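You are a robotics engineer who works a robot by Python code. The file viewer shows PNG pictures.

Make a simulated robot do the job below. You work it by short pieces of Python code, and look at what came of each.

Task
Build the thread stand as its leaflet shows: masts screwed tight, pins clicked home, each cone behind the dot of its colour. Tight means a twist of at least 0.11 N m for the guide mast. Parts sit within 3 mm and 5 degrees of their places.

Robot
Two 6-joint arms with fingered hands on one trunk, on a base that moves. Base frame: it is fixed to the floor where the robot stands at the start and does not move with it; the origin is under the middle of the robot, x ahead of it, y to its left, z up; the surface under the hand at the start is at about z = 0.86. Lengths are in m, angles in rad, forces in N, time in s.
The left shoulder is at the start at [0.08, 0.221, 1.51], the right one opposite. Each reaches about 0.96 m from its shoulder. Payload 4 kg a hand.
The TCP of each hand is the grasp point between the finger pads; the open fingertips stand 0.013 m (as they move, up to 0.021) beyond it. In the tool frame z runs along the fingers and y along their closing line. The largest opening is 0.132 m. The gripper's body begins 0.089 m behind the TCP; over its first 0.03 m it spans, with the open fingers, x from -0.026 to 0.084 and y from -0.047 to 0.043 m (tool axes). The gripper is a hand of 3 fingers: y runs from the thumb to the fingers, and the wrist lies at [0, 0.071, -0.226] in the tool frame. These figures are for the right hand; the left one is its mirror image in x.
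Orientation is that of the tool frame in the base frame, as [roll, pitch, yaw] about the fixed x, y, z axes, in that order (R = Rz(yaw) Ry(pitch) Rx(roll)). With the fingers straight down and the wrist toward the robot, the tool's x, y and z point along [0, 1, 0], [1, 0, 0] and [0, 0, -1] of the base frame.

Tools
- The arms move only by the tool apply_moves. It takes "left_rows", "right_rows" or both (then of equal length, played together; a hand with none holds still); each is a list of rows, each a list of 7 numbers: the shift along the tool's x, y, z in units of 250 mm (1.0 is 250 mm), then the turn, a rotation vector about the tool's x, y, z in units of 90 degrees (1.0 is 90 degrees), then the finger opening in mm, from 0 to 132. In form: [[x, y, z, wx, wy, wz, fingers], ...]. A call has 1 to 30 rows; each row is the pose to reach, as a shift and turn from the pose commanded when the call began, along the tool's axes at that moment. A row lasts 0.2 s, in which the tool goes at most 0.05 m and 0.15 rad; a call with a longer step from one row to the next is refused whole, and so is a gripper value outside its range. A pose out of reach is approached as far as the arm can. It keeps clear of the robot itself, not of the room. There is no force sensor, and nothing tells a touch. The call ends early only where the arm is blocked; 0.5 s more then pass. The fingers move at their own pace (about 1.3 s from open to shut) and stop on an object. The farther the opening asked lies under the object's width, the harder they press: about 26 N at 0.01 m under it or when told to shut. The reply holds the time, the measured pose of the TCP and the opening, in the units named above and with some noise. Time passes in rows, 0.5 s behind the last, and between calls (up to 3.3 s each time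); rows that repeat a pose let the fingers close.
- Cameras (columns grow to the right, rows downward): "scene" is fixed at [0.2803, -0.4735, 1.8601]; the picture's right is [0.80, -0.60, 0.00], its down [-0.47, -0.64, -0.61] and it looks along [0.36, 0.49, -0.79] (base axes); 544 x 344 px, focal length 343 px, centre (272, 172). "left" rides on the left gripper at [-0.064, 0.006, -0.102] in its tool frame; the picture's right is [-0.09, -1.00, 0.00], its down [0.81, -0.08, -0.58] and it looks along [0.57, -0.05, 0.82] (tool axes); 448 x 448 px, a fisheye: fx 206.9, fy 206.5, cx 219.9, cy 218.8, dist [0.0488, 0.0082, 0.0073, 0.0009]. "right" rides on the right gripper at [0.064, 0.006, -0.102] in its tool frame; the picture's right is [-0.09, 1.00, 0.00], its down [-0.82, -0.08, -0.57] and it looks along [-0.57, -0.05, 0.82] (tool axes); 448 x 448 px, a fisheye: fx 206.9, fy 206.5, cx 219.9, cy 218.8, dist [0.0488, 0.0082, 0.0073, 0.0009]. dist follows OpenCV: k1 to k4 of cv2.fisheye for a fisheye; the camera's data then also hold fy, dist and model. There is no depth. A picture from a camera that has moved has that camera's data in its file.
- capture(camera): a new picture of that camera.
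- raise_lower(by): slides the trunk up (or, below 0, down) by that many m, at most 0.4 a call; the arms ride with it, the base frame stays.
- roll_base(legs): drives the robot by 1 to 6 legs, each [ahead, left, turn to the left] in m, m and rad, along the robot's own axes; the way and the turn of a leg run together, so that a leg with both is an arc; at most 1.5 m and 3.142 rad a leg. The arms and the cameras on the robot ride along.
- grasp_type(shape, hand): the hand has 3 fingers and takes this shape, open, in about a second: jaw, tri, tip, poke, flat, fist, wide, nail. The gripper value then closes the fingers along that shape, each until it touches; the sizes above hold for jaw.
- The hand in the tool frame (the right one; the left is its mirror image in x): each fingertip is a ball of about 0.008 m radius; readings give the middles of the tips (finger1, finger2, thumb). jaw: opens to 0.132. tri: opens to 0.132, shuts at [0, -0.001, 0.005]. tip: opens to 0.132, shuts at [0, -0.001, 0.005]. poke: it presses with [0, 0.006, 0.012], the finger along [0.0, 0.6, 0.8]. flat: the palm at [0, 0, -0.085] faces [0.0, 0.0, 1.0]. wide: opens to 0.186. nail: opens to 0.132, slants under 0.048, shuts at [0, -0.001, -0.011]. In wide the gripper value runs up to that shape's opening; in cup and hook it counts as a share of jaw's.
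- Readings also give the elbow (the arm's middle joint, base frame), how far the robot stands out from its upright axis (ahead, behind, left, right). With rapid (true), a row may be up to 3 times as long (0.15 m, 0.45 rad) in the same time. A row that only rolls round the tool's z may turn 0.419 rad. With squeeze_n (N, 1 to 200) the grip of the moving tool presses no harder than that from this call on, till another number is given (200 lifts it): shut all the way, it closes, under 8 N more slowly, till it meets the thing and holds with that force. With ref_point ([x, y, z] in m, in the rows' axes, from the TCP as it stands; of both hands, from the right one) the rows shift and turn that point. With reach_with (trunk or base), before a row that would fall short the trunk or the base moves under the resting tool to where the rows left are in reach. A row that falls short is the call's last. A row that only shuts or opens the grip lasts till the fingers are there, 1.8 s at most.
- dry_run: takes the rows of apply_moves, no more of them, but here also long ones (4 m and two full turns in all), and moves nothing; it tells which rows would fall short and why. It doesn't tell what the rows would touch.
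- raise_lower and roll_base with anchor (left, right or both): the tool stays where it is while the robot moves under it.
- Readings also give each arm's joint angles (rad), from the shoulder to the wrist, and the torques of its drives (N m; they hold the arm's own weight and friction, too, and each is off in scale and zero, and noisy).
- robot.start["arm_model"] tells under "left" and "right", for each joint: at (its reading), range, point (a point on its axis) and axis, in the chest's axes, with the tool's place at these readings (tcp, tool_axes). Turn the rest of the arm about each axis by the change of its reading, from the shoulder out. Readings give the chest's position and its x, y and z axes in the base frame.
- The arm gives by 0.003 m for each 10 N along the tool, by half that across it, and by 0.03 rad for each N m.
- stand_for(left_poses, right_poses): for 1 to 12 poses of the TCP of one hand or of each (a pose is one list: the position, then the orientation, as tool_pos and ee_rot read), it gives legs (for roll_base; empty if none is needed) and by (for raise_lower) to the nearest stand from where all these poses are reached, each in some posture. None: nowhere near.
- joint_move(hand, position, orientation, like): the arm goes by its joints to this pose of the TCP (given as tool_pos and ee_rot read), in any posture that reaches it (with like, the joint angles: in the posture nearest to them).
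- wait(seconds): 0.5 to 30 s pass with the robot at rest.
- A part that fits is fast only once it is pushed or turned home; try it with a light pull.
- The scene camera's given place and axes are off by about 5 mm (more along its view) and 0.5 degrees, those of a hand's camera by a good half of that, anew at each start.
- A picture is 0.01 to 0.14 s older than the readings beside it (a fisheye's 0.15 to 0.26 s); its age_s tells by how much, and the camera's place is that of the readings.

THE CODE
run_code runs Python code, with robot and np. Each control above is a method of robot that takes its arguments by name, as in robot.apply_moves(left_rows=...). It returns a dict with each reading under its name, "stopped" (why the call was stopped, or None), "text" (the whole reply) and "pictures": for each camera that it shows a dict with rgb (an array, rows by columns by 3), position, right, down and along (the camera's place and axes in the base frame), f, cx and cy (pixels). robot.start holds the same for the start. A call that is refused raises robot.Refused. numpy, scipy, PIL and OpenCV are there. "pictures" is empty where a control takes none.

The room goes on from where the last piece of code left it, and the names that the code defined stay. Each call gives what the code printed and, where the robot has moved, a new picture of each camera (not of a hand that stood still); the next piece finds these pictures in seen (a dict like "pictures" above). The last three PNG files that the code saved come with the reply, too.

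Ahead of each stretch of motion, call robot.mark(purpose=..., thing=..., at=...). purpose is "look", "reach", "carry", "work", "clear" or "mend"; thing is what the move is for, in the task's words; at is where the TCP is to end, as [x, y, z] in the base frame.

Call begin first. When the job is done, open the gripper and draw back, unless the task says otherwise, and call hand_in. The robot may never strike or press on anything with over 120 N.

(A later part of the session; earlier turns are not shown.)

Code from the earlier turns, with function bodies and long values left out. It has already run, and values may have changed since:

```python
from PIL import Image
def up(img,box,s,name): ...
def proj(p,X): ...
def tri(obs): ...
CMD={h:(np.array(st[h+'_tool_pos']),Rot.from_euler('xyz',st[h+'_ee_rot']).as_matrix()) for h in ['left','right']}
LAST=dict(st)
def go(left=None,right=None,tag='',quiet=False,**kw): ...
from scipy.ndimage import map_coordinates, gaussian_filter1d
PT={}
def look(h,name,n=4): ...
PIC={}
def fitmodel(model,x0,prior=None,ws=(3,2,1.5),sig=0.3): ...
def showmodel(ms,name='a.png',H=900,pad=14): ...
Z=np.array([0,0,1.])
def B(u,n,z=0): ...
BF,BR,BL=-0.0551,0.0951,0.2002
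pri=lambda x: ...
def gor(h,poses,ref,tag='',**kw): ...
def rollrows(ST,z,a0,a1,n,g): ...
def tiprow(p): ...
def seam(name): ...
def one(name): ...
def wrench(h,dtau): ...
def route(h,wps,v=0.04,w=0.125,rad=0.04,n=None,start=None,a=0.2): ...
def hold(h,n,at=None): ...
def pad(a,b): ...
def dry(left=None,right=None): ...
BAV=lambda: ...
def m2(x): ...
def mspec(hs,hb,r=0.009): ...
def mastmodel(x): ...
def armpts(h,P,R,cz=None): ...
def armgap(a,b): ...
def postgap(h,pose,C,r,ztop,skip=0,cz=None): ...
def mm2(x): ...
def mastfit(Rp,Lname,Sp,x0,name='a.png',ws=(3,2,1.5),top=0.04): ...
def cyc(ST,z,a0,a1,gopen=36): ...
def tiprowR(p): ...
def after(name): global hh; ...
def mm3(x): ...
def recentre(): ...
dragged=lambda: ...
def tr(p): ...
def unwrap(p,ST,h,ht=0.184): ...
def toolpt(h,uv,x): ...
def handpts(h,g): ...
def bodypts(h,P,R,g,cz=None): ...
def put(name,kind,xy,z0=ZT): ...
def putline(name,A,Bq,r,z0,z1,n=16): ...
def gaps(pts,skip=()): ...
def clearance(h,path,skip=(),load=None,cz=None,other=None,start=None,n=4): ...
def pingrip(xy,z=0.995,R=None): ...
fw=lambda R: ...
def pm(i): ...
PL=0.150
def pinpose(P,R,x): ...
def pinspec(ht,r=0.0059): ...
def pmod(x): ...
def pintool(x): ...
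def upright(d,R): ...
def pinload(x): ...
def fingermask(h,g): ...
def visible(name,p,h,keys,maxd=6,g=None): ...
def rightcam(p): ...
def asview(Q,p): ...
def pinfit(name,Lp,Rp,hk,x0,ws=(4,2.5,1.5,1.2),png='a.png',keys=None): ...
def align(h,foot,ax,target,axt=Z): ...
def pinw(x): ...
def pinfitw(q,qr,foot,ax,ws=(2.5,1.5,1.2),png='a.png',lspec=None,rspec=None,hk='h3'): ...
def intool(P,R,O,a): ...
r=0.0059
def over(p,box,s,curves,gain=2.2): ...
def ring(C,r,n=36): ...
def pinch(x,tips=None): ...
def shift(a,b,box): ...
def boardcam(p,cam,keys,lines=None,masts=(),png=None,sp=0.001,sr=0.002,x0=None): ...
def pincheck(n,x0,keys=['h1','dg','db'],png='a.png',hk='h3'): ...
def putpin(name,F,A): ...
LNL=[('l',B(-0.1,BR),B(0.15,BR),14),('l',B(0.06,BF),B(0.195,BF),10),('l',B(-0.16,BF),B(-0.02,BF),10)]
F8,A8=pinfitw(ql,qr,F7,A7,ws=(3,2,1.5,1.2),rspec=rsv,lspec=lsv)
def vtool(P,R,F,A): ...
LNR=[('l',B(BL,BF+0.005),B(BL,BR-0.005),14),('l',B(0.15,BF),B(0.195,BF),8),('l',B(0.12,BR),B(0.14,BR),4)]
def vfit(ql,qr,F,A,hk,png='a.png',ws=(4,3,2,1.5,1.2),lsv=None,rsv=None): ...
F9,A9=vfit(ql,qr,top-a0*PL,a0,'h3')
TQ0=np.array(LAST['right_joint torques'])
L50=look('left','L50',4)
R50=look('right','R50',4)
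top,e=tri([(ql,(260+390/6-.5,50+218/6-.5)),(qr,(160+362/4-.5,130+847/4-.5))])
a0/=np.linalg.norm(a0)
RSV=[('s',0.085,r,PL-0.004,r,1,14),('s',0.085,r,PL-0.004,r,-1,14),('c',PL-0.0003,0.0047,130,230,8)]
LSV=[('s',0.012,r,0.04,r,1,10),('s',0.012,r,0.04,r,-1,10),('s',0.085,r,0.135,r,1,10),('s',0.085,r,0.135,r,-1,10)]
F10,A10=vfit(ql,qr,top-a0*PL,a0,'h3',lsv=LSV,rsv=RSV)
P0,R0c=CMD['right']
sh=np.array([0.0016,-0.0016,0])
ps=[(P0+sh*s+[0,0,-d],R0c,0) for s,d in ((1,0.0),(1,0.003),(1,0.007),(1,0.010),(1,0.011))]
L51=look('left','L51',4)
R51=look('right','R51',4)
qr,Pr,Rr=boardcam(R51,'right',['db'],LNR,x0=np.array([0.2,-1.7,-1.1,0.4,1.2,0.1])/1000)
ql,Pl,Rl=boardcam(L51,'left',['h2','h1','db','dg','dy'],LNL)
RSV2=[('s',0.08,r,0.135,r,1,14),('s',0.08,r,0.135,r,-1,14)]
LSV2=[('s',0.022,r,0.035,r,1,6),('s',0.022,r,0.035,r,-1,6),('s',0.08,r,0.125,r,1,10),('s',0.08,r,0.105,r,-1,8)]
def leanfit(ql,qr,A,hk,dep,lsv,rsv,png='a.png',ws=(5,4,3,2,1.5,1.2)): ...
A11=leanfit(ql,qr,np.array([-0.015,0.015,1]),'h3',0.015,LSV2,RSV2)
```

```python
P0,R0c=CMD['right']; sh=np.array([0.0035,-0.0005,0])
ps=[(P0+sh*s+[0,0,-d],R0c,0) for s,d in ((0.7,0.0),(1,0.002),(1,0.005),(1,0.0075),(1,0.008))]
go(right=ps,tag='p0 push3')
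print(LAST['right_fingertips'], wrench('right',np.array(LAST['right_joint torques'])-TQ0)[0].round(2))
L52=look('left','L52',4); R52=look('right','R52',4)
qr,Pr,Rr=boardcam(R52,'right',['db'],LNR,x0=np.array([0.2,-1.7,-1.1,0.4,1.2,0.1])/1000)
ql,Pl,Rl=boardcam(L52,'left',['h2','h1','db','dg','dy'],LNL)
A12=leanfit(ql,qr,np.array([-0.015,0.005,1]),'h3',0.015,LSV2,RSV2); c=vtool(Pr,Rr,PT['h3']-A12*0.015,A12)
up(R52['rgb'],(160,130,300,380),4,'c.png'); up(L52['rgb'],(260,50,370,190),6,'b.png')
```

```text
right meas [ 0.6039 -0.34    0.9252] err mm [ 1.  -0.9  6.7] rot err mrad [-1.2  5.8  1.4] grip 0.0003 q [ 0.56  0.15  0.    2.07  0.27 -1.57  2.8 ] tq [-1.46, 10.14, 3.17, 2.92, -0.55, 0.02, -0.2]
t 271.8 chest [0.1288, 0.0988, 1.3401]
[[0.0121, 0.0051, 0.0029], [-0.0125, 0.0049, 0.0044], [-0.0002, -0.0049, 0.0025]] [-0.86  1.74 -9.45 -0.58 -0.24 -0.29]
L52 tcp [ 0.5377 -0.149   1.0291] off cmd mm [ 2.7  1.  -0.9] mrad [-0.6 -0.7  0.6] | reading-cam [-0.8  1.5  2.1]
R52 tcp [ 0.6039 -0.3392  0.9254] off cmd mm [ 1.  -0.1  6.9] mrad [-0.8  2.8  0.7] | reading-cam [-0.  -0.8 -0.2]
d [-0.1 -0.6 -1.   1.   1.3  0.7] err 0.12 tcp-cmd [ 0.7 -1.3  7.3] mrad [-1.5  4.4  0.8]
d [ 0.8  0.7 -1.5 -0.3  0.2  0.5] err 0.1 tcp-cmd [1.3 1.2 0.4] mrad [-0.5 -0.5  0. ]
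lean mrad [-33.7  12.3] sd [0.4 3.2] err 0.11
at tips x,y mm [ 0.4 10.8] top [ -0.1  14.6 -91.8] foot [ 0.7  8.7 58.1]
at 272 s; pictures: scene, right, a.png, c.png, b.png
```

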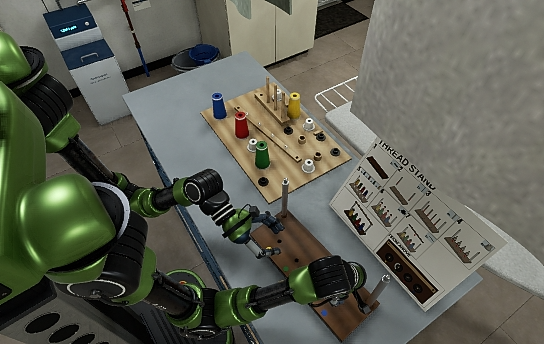

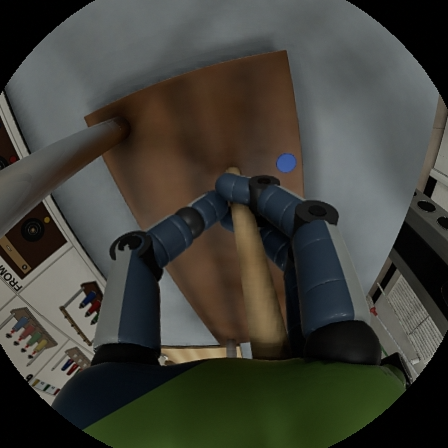

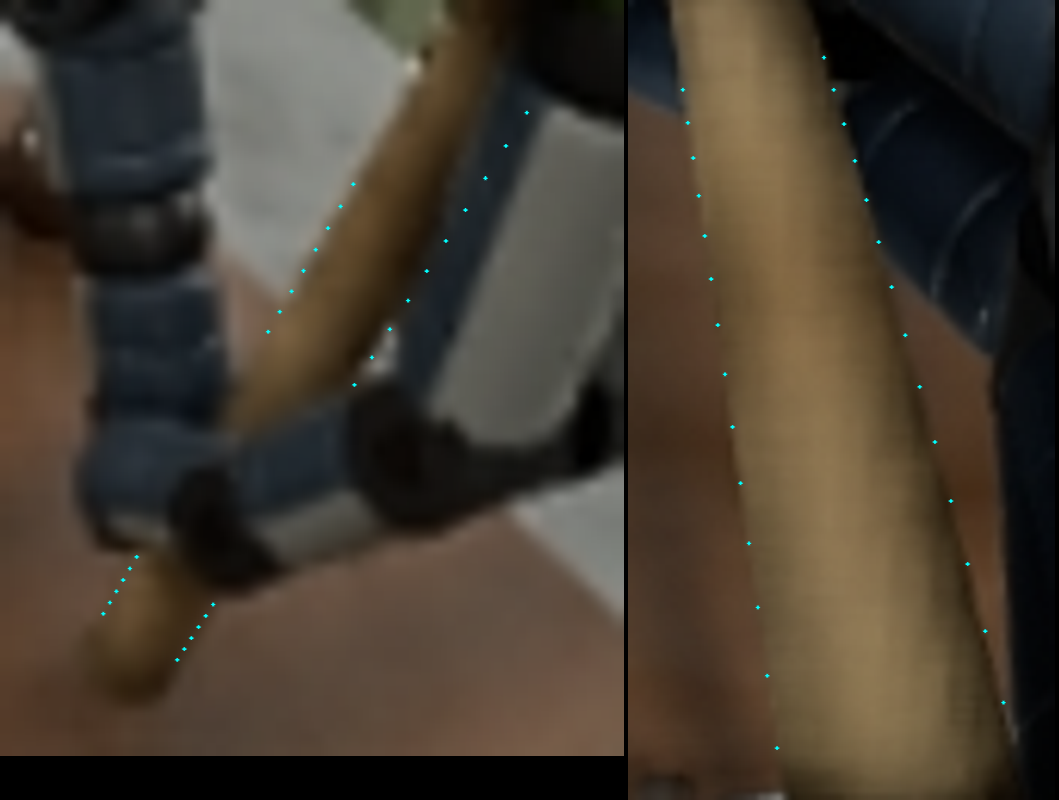

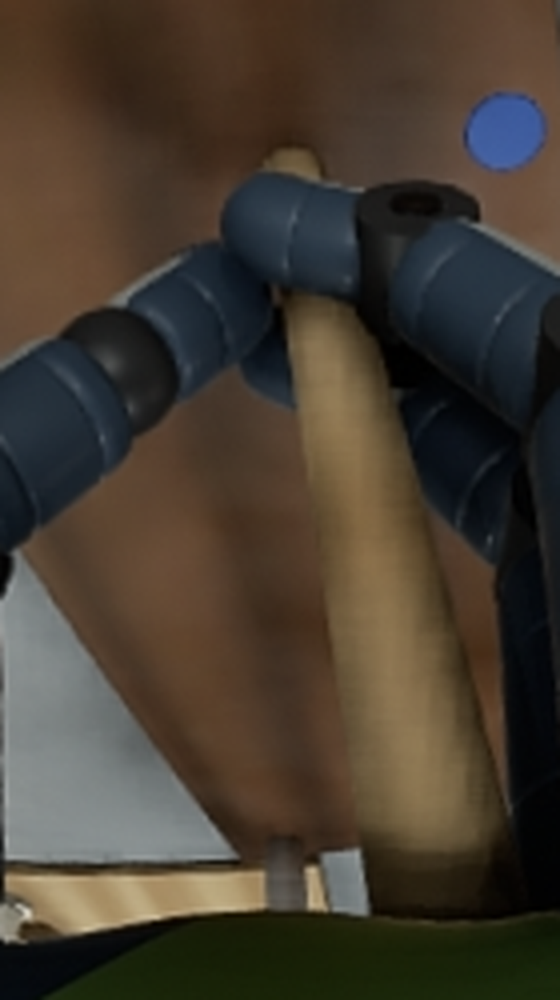

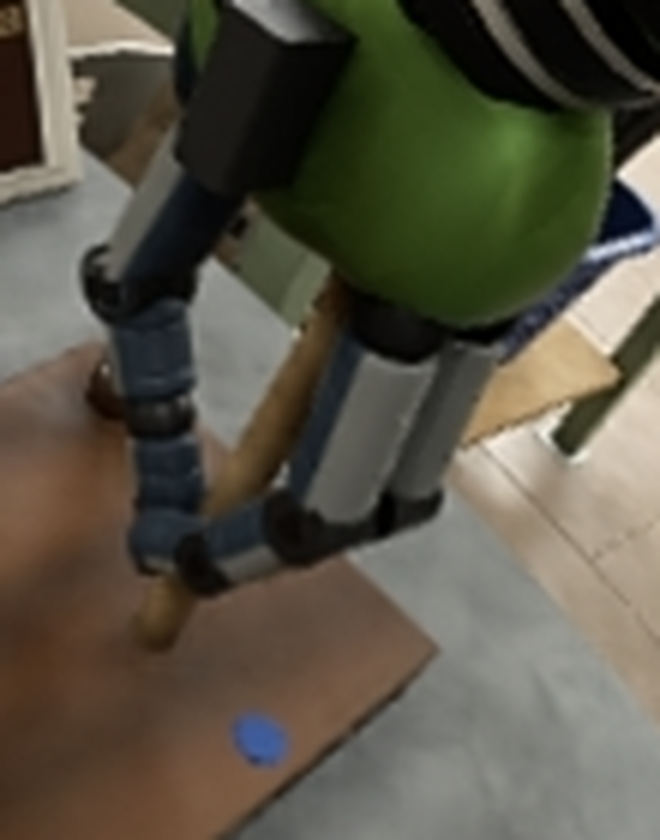

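```python
def grain(q,A,hk,hs):
    O=PT[hk]; v=q['position']-O; v-=A*(v@A); e1=v/np.linalg.norm(v); e2=np.cross(A,e1); out=[]
    an=np.radians(np.linspace(-60,60,25))
    X=O+hs[:,None,None]*A+0.0059*(np.cos(an)[None,:,None]*e1+np.sin(an)[None,:,None]*e2)
    uv=proj(q,X.reshape(-1,3)); im=q['rgb'].astype(float)
    return np.stack([map_coordinates(im[...,c],[uv[:,1],uv[:,0]],order=1) for c in range(3)],-1).reshape(len(hs),len(an),3)
hs=np.arange(0.05,0.15,0.0005); strips=[]; prof={}
for k,A in (('R48',A8),('R49',A9),('R50',A10),('R51',A11),('R52',A12)):
    q_,_,_=boardcam(PIC[k],'right',['db'],LNR,x0=np.array([0.2,-1.7,-1.1,0.4,1.2,0.1])/1000)
    g=grain(q_,A,'h3',hs); prof[k]=g
    ch=(g[...,0]-g[...,1])/(g.sum(-1)+1); ch=np.clip((ch-0.04)/0.07*255,0,255)
    strips.append(np.hstack([np.clip(g*1.6,0,255),np.repeat(ch[...,None],3,-1),np.zeros((len(hs),3,3))]))
im=np.hstack(strips).astype(np.uint8)[::-1]; Image.fromarray(im).resize((im.shape[1]*5,im.shape[0]*5),Image.BICUBIC).save('a.png')
```

```text
d [-0.1 -3.3 -2.6  3.3  1.1  0.6] err 0.14 tcp-cmd [-4.3 -7.1 44.4] mrad [-4.   4.1  0.6]
d [ 0.2 -1.6 -0.9  1.3  0.3  0.9] err 0.12 tcp-cmd [-0.3 -3.4 40. ] mrad [-1.   3.5 -0. ]
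d [-0.5  0.6 -1.7  0.2  0.6  0.7] err 0.13 tcp-cmd [-4.3 -0.2 26. ] mrad [-2.9  0.1  0.7]
d [-0.7  0.2 -0.8  0.3  0.9  0.2] err 0.09 tcp-cmd [-1.7 -1.4 11.7] mrad [0.1 2.  2.1]
d [-0.1 -0.6 -1.   1.   1.3  0.7] err 0.12 tcp-cmd [ 0.7 -1.3  7.3] mrad [-1.5  4.4  0.8]
at 272 s; pictures: a.png
```

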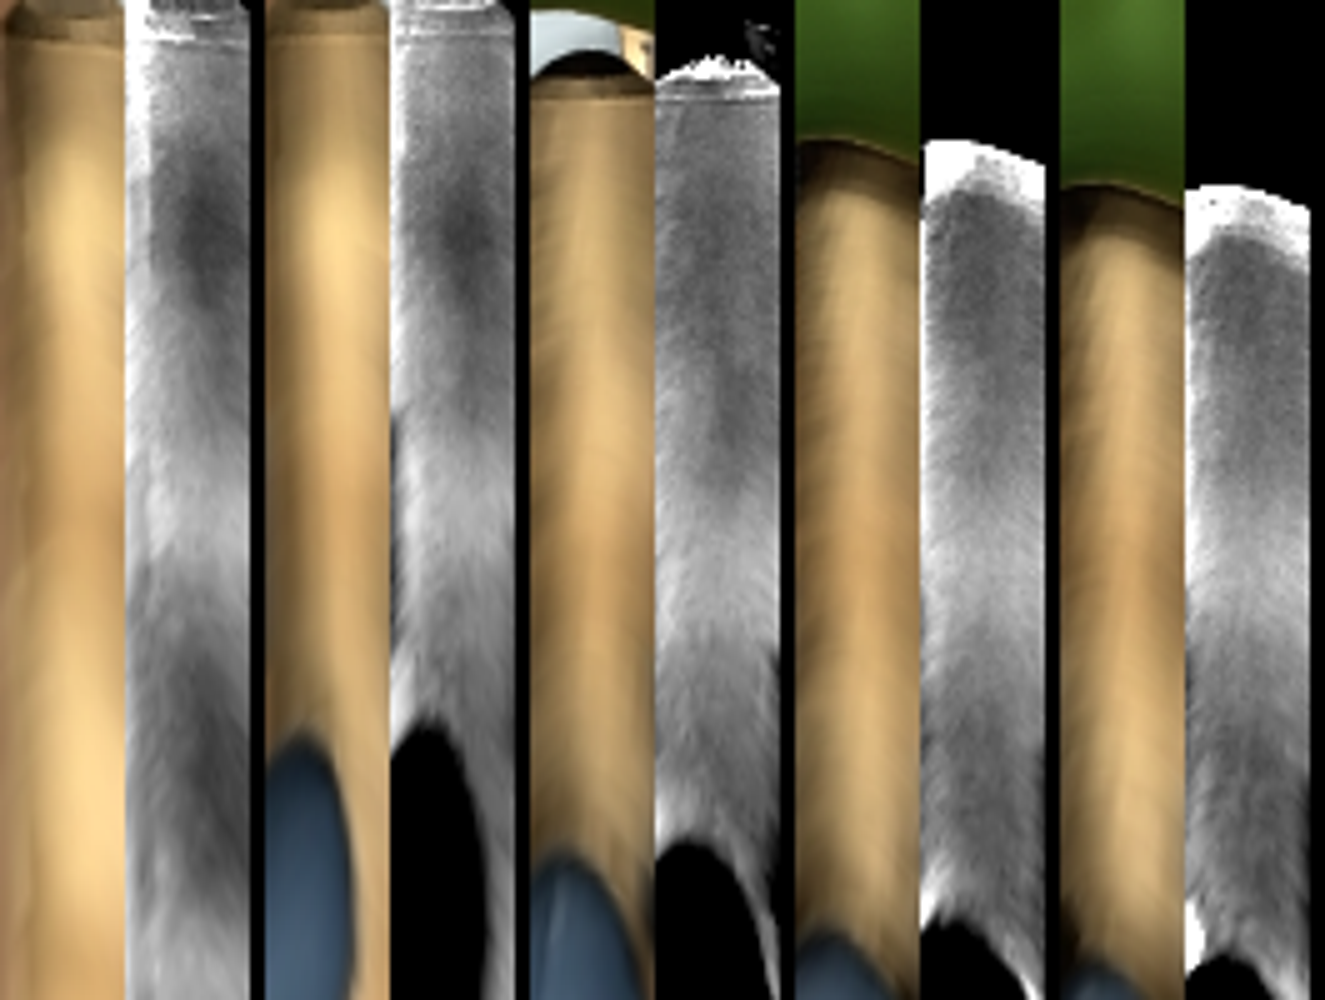

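```python
P0,R0c=CMD['right']
ps=[(P0+[0,0,-d],R0c,0) for d in (0.002,0.0045,0.006,0.006)]
go(right=ps,tag='p0 push4')
print(LAST['right_fingertips'], wrench('right',np.array(LAST['right_joint torques'])-TQ0)[0].round(2))
L53=look('left','L53',4); R53=look('right','R53',4)
qr,Pr,Rr=boardcam(R53,'right',['db'],LNR,x0=np.array([0.2,-1.7,-1.1,0.4,1.2,0.1])/1000)
ql,Pl,Rl=boardcam(L53,'left',['h2','h1','db','dg','dy'],LNL)
A13=leanfit(ql,qr,A12,'h3',0.015,[('s',0.022,r,0.03,r,1,6),('s',0.022,r,0.03,r,-1,6),('s',0.07,r,0.125,r,1,10)],[('s',0.075,r,0.128,r,1,14),('s',0.075,r,0.128,r,-1,14)],png=None); c=vtool(Pr,Rr,PT['h3']-A13*0.0084,A13)
def strip(g):
    ch=(g[...,0]-g[...,1])/(g.sum(-1)+1); ch=np.clip((ch-0.04)/0.07*255,0,255)
    return np.hstack([np.clip(g*1.6,0,255),np.repeat(ch[...,None],3,-1),np.zeros((len(g),3,3))])
def strips(gs,name='a.png'):
    im=np.hstack([strip(g) for g in gs]).astype(np.uint8)[::-1]; Image.fromarray(im).resize((im.shape[1]*4,im.shape[0]*4),Image.BICUBIC).save(name)
prof['R53']=grain(qr,A13,'h3',hs); strips([prof[k] for k in ('R50','R52','R53')])
up(R53['rgb'],(160,130,300,380),4,'c.png'); up(L53['rgb'],(260,50,370,190),6,'b.png')
```

```text
right meas [ 0.6053 -0.3407  0.9197] err mm [ 2.4 -1.6  7.2] rot err mrad [-1.5  3.8  1.4] grip 0.0002 q [ 0.56  0.14  0.    2.06  0.27 -1.56  2.8 ] tq [-1.58, 9.69, 2.49, 1.07, -0.48, -0.17, -0.28]
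t 272.8 chest [0.1284, 0.0992, 1.3401]
[[0.0121, 0.0051, 0.0029], [-0.0125, 0.0049, 0.0044], [-0.0002, -0.0049, 0.0025]] [  0.96   0.77 -13.6   -0.4   -0.1   -0.14]
L53 tcp [ 0.5377 -0.1482  1.0305] off cmd mm [2.7 1.8 0.5] mrad [-1.6 -0.6  0.7] | reading-cam [-0.5  1.1  1.1]
R53 tcp [ 0.6052 -0.3394  0.9206] off cmd mm [ 2.3 -0.3  8.1] mrad [-3.1  3.4  3.1] | reading-cam [ 0.1 -1.3 -0.9]
d [ 0.8 -0.9 -1.   1.   0.6  1.9] err 0.13 tcp-cmd [ 1.  -1.5  8.3] mrad [-3.6  5.2  1.9]
d [ 0.8  0.9 -0.5 -0.9  0.3  0.3] err 0.1 tcp-cmd [1.3 1.8 0.8] mrad [-1.2  0.2  0.2]
lean mrad [-33.8  12.1] sd [0.4 4.1] err 0.1
at tips x,y mm [ 0.2 11. ] top [  -0.1   15.3 -103.4] foot [ 0.4  9.3 46.5]
at 273 s; pictures: scene, right, a.png, c.png, b.png
```

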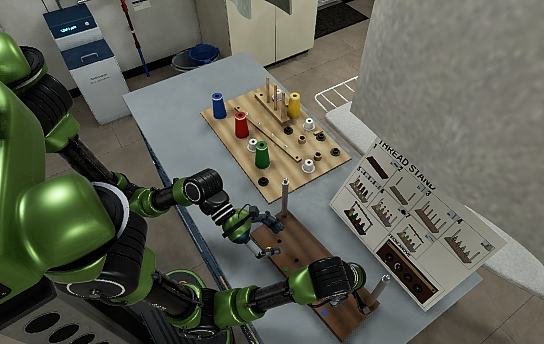

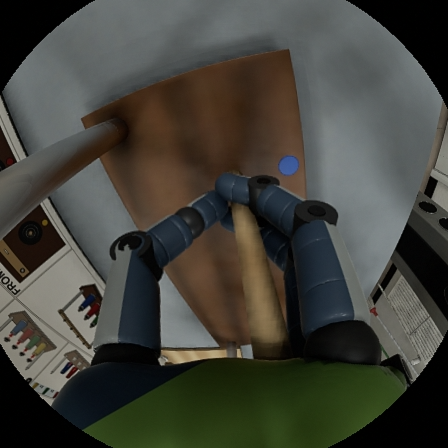

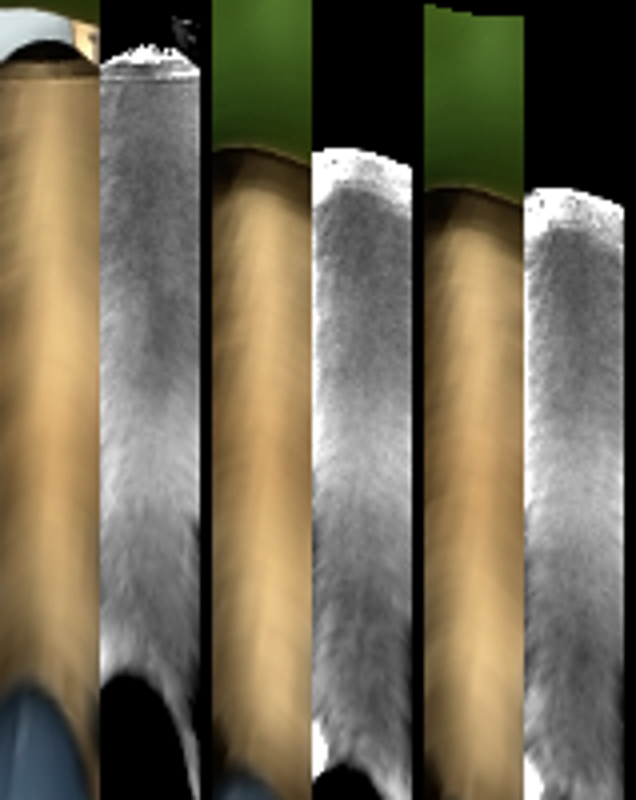

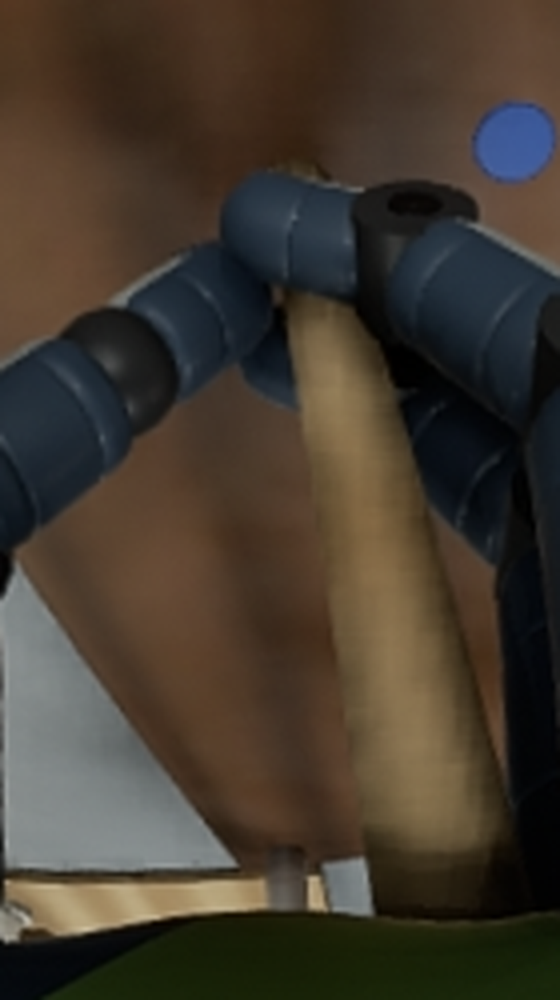

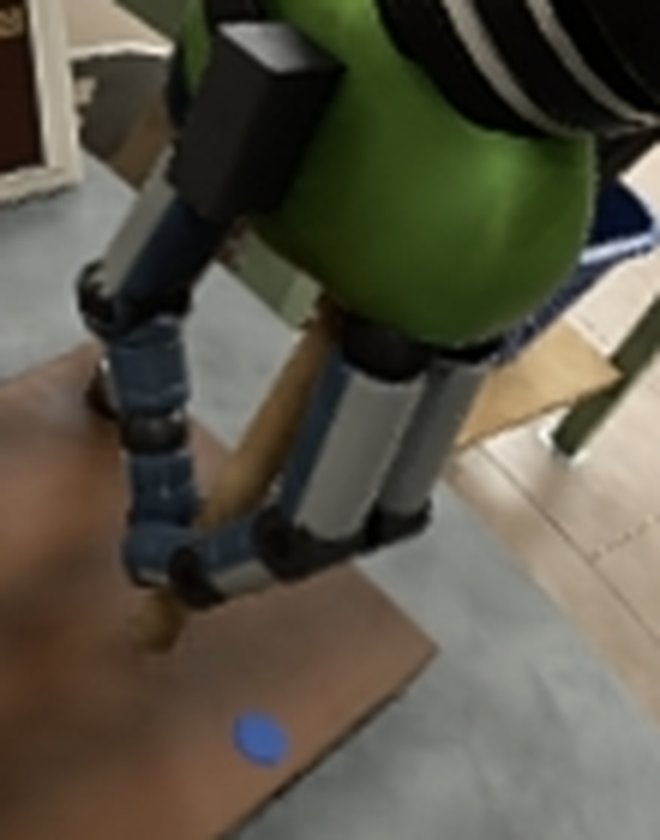

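```python
P0,R0c=CMD['right']; sh=np.array([0.0035,-0.0012,0])
ps=[(P0+sh*s+[0,0,-d],R0c,0) for s,d in ((0.6,0.0005),(1,0.002),(1,0.004),(1,0.005),(1,0.005))]
go(right=ps,tag='p0 push5')
def vcheck(n,A,dep,hk='h3'):
    print(LAST['right_fingertips'], wrench('right',np.array(LAST['right_joint torques'])-TQ0)[0].round(2))
    Lp=look('left','L'+n,4); Rp=look('right','R'+n,4)
    qr,Pr,Rr=boardcam(Rp,'right',['db'],LNR,x0=np.array([0.2,-1.7,-1.1,0.4,1.2,0.1])/1000)
    ql,Pl,Rl=boardcam(Lp,'left',['h2','h1','db','dg','dy'],LNL)
    A=leanfit(ql,qr,A,hk,0.015,[('s',0.07,r,0.12,r,1,10)],[('s',0.07,r,0.12,r,1,14),('s',0.07,r,0.12,r,-1,14)],png=None); c=vtool(Pr,Rr,PT[hk]-A*dep,A)
    prof['R'+n]=grain(qr,A,hk,hs); strips([prof[k] for k in list(prof)[2:]][-5:])
    up(Rp['rgb'],(160,130,300,380),4,'c.png'); up(Lp['rgb'],(260,50,370,190),6,'b.png'); print('tcp z',Pr[2]); return A
A14=vcheck('54',A13,0.0134)
```

```text
right meas [ 0.608  -0.341   0.9193] err mm [ 1.6 -0.7 11.8] rot err mrad [-1.1  6.8  1.4] grip 0.0002 q [ 0.56  0.15  0.    2.05  0.27 -1.55  2.8 ] tq [0.42, 5.91, 2.87, 0.2, -0.75, -0.1, -0.4]
t 274.0 chest [0.1268, 0.1012, 1.3392]
[[0.0118, 0.004, 0.0036], [-0.0123, 0.006, 0.0042], [-0.0002, -0.0049, 0.0025]] [ -2.46  -1.77 -17.68  -0.13  -0.71  -0.04]
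L54 tcp [ 0.5381 -0.1483  1.0305] off cmd mm [3.1 1.7 0.5] mrad [-2.4 -0.5  1.6] | reading-cam [-1.3  1.7  1.4]
R54 tcp [ 0.6058 -0.3395  0.9196] off cmd mm [-0.6  0.8 12.1] mrad [-3.4  6.7  1. ] | reading-cam [ 2.2 -1.5 -0.3]
d [-1.4 -1.  -0.5  0.8  0.9 -0.2] err 0.16 tcp-cmd [ 0.3 -0.6 11.9] mrad [-4.   7.5  1.7]
d [ 0.9  1.7 -1.2 -1.2  0.3  1.7] err 0.12 tcp-cmd [0.9 2.3 1. ] mrad [-1.6  0.2 -0.3]
lean mrad [-11.8  10.9] sd [0.5 4.8] err 0.12
at tips x,y mm [ 0.3 13. ] top [ -0.2  15.1 -99.9] foot [ 0.5 12.1 50.1]
tcp z 0.9193585747343229
at 274 s; pictures: scene, a.png, c.png, b.png
```

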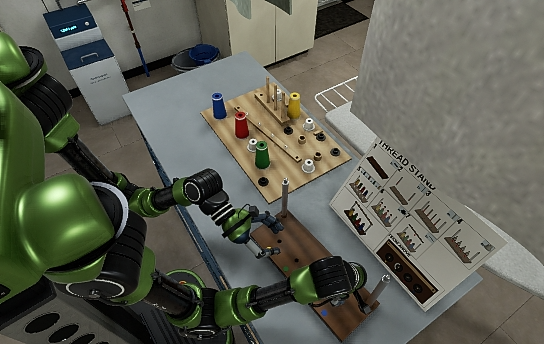

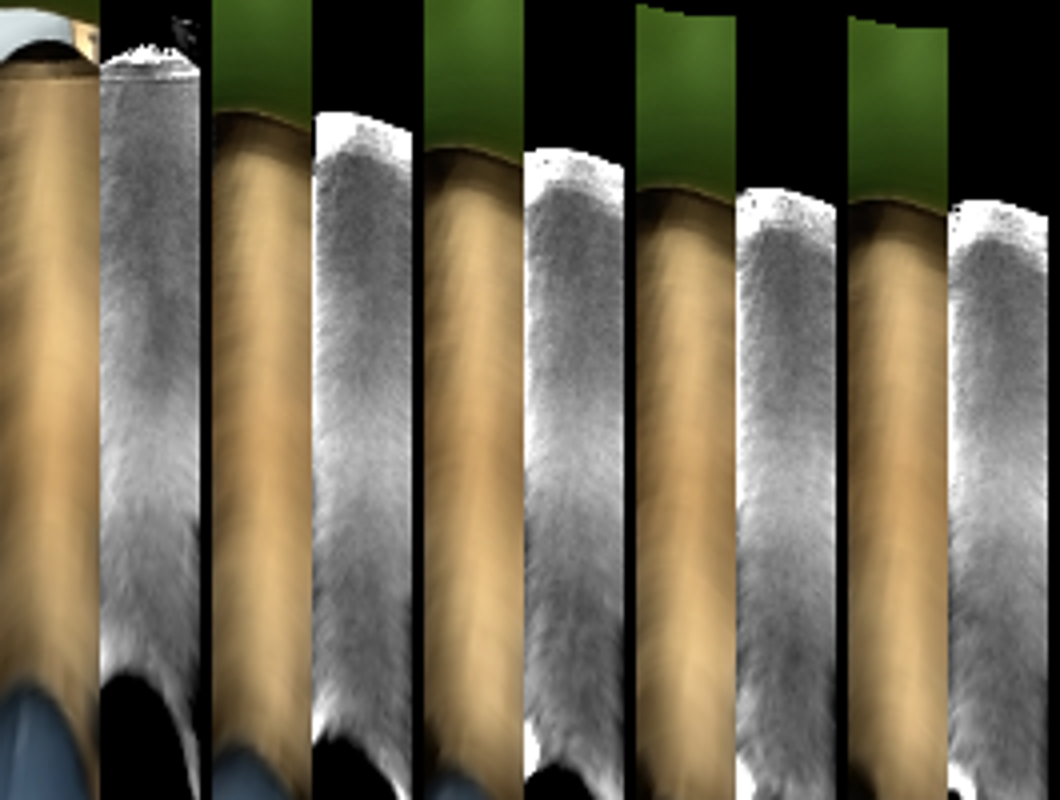

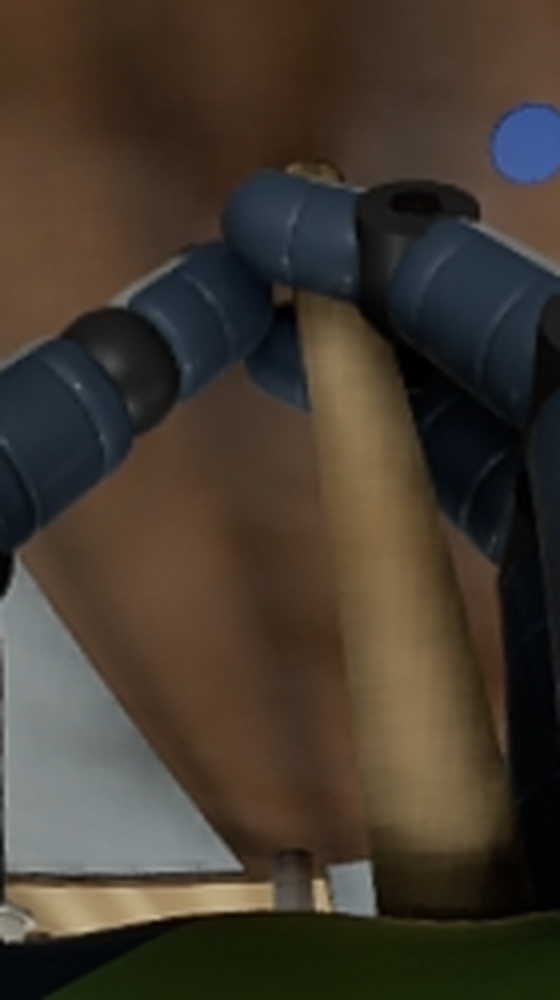

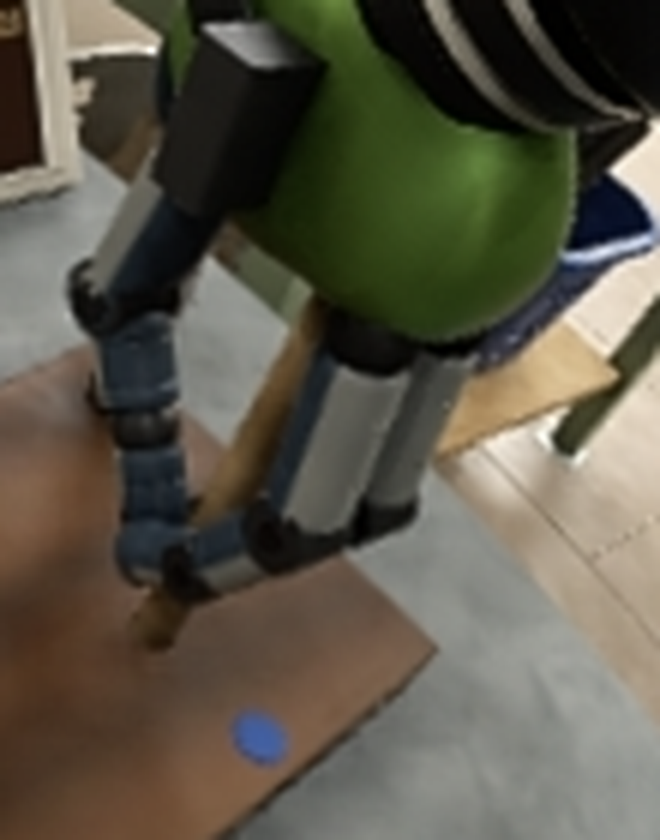

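```python
P0,R0c=CMD['right']; sh=np.array([0.0012,-0.0008,0])
ps=[(P0+sh*s+[0,0,-d],R0c,0) for s,d in ((1,0.002),(1,0.004),(1,0.004),(1,-0.002),(0.6,-0.010),(0.4,-0.015),(0.4,-0.018),(0.4,-0.019))]
robot.mark(purpose='work',thing='first pin',at=[float(v) for v in ps[-1][0]])
go(right=ps,tag='p0 press+pull')
A15=vcheck('55',np.array([0,0.005,1]),0.015)
```

```text
right meas [ 0.6081 -0.3426  0.9284] err mm [ 1.2 -2.   1.9] rot err mrad [-0.5 -3.6  0.4] grip 0.0002 q [ 0.56  0.16  0.    2.07  0.27 -1.57  2.8 ] tq [-0.03, 16.85, 2.84, 6.01, -0.26, 0.35, -0.33]
t 276.1 chest [0.1306, 0.0987, 1.3403]
[[0.0123, 0.0046, 0.0052], [-0.0115, 0.0055, 0.005], [0.0, -0.0039, 0.0032]] [-1.18 -1.74  1.35  0.08 -0.15  0.02]
L55 tcp [ 0.538  -0.1484  1.0295] off cmd mm [ 3.   1.6 -0.5] mrad [-0.7  1.   2.1] | reading-cam [-0.4  0.   1.7]
R55 tcp [ 0.6059 -0.3418  0.9278] off cmd mm [-1.  -1.2  1.3] mrad [-0.7 -3.6 -0. ] | reading-cam [ 2.2 -0.8  0.6]
d [-1.3 -0.8 -0.1  0.8  0.2  0.3] err 0.16 tcp-cmd [ 0.  -2.3  0.9] mrad [-1.4 -3.1 -0.2]
d [ 1.1  0.2 -1.1  0.2  0.9  2.1] err 0.1 tcp-cmd [1.9 1.  0.5] mrad [-1.1  0.8 -0.1]
lean mrad [ -4.3 -33.3] sd [0.4 4. ] err 0.13
at tips x,y mm [ 0.  13.1] top [  3.3  12.8 -90.3] foot [-1.9 13.3 59.6]
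tcp z 0.9274011795830526
at 276 s; pictures: scene, right, a.png, c.png, b.png
```

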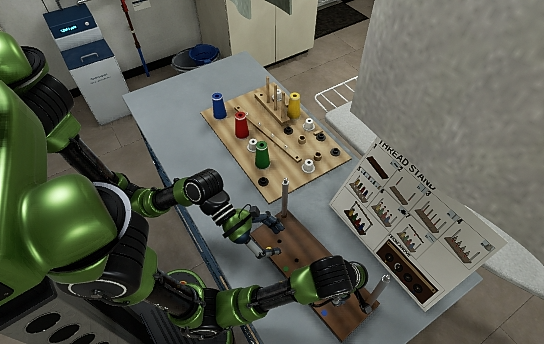

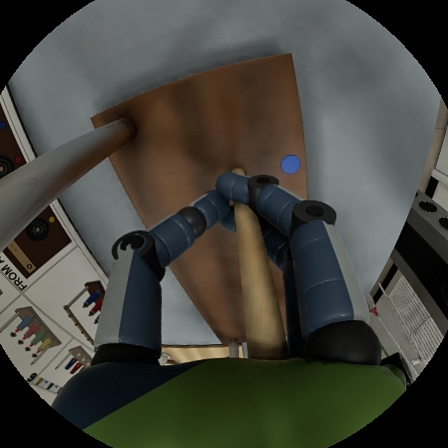

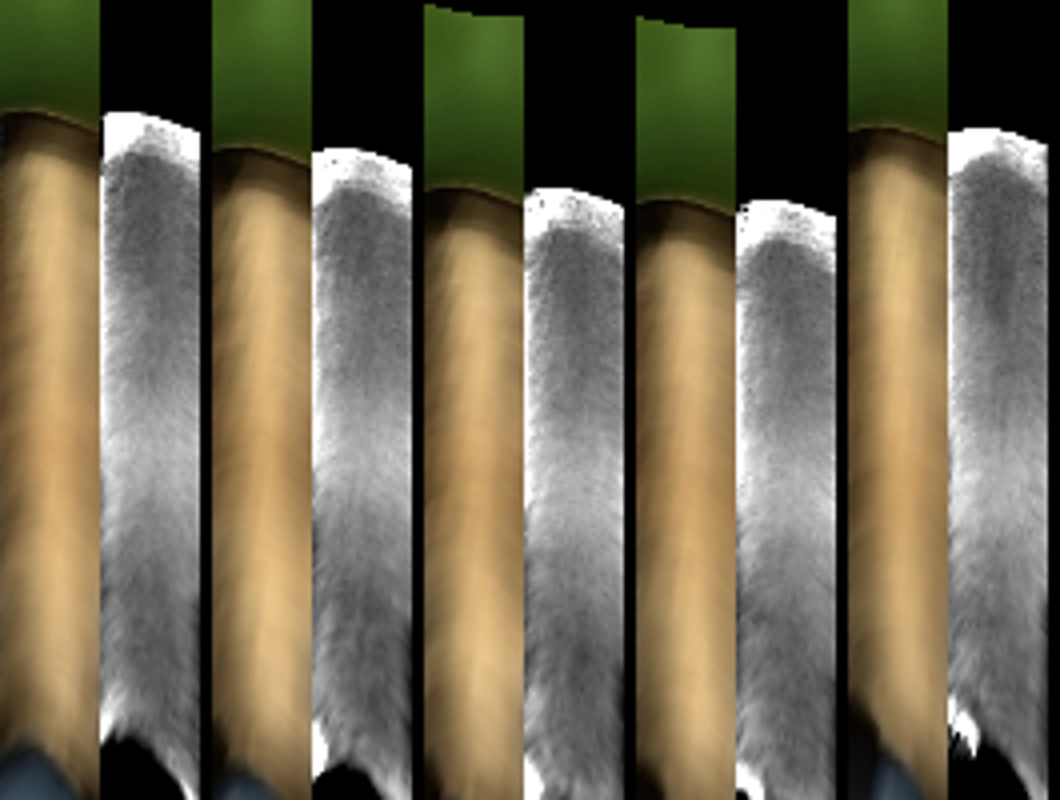

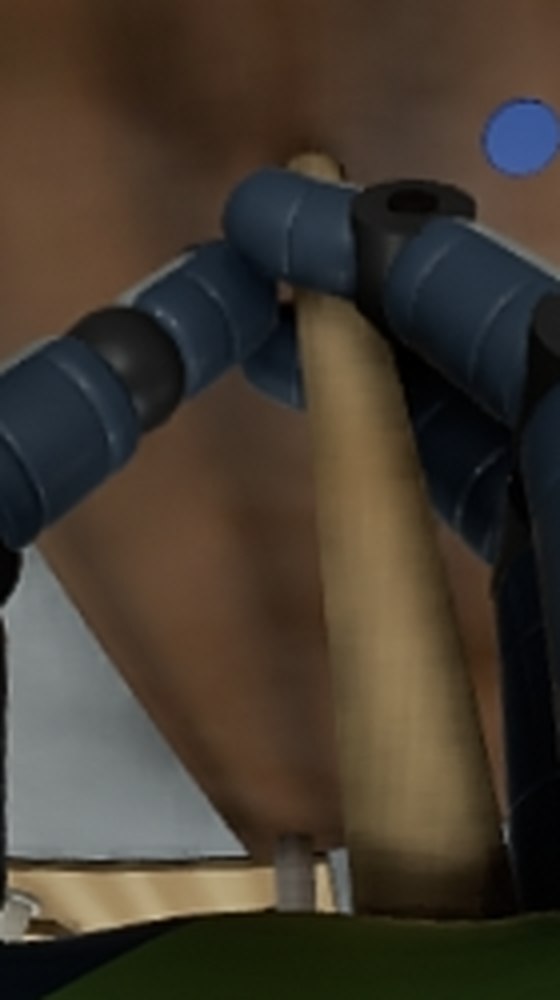

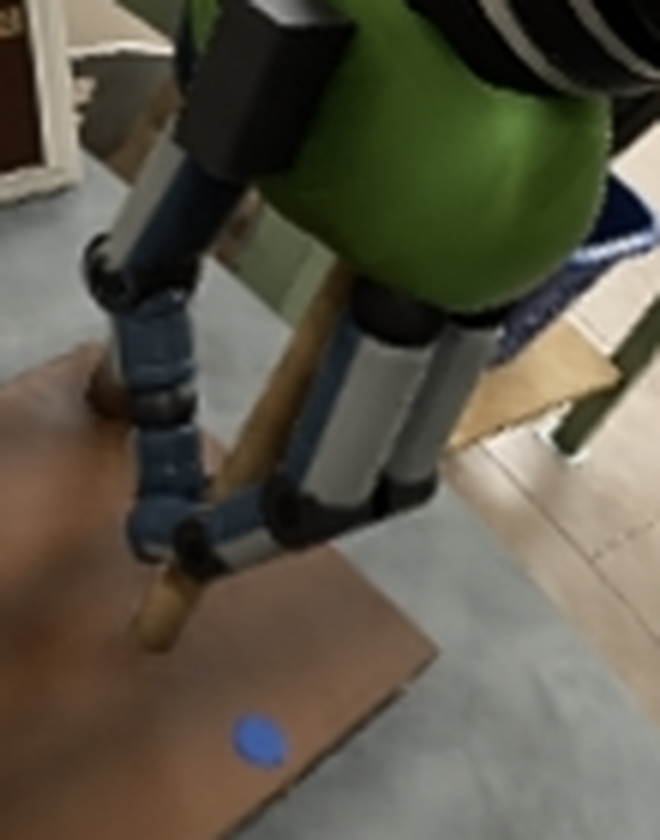

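```python
P0,R0c=CMD['right']
ps=[(P0+[0,0,d],R0c,0) for d in (0.003,0.007,0.010,0.0105)]
go(right=ps,tag='p0 pull2')
print(LAST['right_fingertips'], wrench('right',np.array(LAST['right_joint torques'])-TQ0)[0].round(2))
L56=look('left','L56',4); R56=look('right','R56',4)
qr,Pr,Rr=boardcam(R56,'right',['db'],LNR,x0=np.array([0.2,-1.7,-1.1,0.4,1.2,0.1])/1000)
ql,Pl,Rl=boardcam(L56,'left',['h2','h1','db','dg','dy'],LNL)
up(R56['rgb'],(160,130,300,380),4,'c.png'); up(L56['rgb'],(260,50,370,190),6,'b.png')
F16,A16=vfit(ql,qr,PT['h3']-[0,0,0.014],Z,'h3',lsv=[('s',0.02,r,0.04,r,1,10),('s',0.02,r,0.04,r,-1,10),('s',0.085,r,0.135,r,1,10)],rsv=RSV); c=vtool(Pr,Rr,F16,A16)
```

```text
right meas [ 0.6082 -0.3426  0.9388] err mm [ 1.3 -2.   1.8] rot err mrad [-2.5 -3.3  0.4] grip 0.0002 q [ 0.56  0.17  0.    2.09  0.27 -1.6   2.81] tq [-0.1, 18.57, 2.45, 5.22, -0.14, 0.39, -0.14]
t 277.2 chest [0.1304, 0.0989, 1.3403]
[[0.0116, 0.0048, 0.0037], [-0.0115, 0.0055, 0.005], [0.0, -0.0039, 0.0032]] [ 1.41 -2.59  0.74  0.35  0.08 -0.08]
L56 tcp [ 0.5378 -0.1482  1.0294] off cmd mm [ 2.8  1.8 -0.6] mrad [-0.8  0.8  2.2] | reading-cam [-0.4 -0.1  1.7]
R56 tcp [ 0.6076 -0.3411  0.9378] off cmd mm [ 0.7 -0.5  0.8] mrad [-1.5 -3.7  1.3] | reading-cam [ 0.6 -1.5  1. ]
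d [ 0.1 -1.  -0.7  1.1  0.5  1. ] err 0.13 tcp-cmd [ 0.3 -1.7  0.7] mrad [-2.3 -2.5  0.8]
d [ 1.1  0.  -0.8  0.3  0.8  2.3] err 0.11 tcp-cmd [1.9 1.  0.2] mrad [-1.1  0.5 -0.3]
foot-hole [ -0.15   0.15 -12.  ] axis [ 0.0022 -0.0188  0.9998] sd [0.12 0.21 0.12 0.99 3.22] err 0.13 top [ 0.5944 -0.3424  1.0207]
at tips x,y mm [ 0.2 13.1] top [  2.   12.5 -83.1] foot [-1.  13.6 66.9]
at 277 s; pictures: scene, right, c.png, b.png, a.png
```

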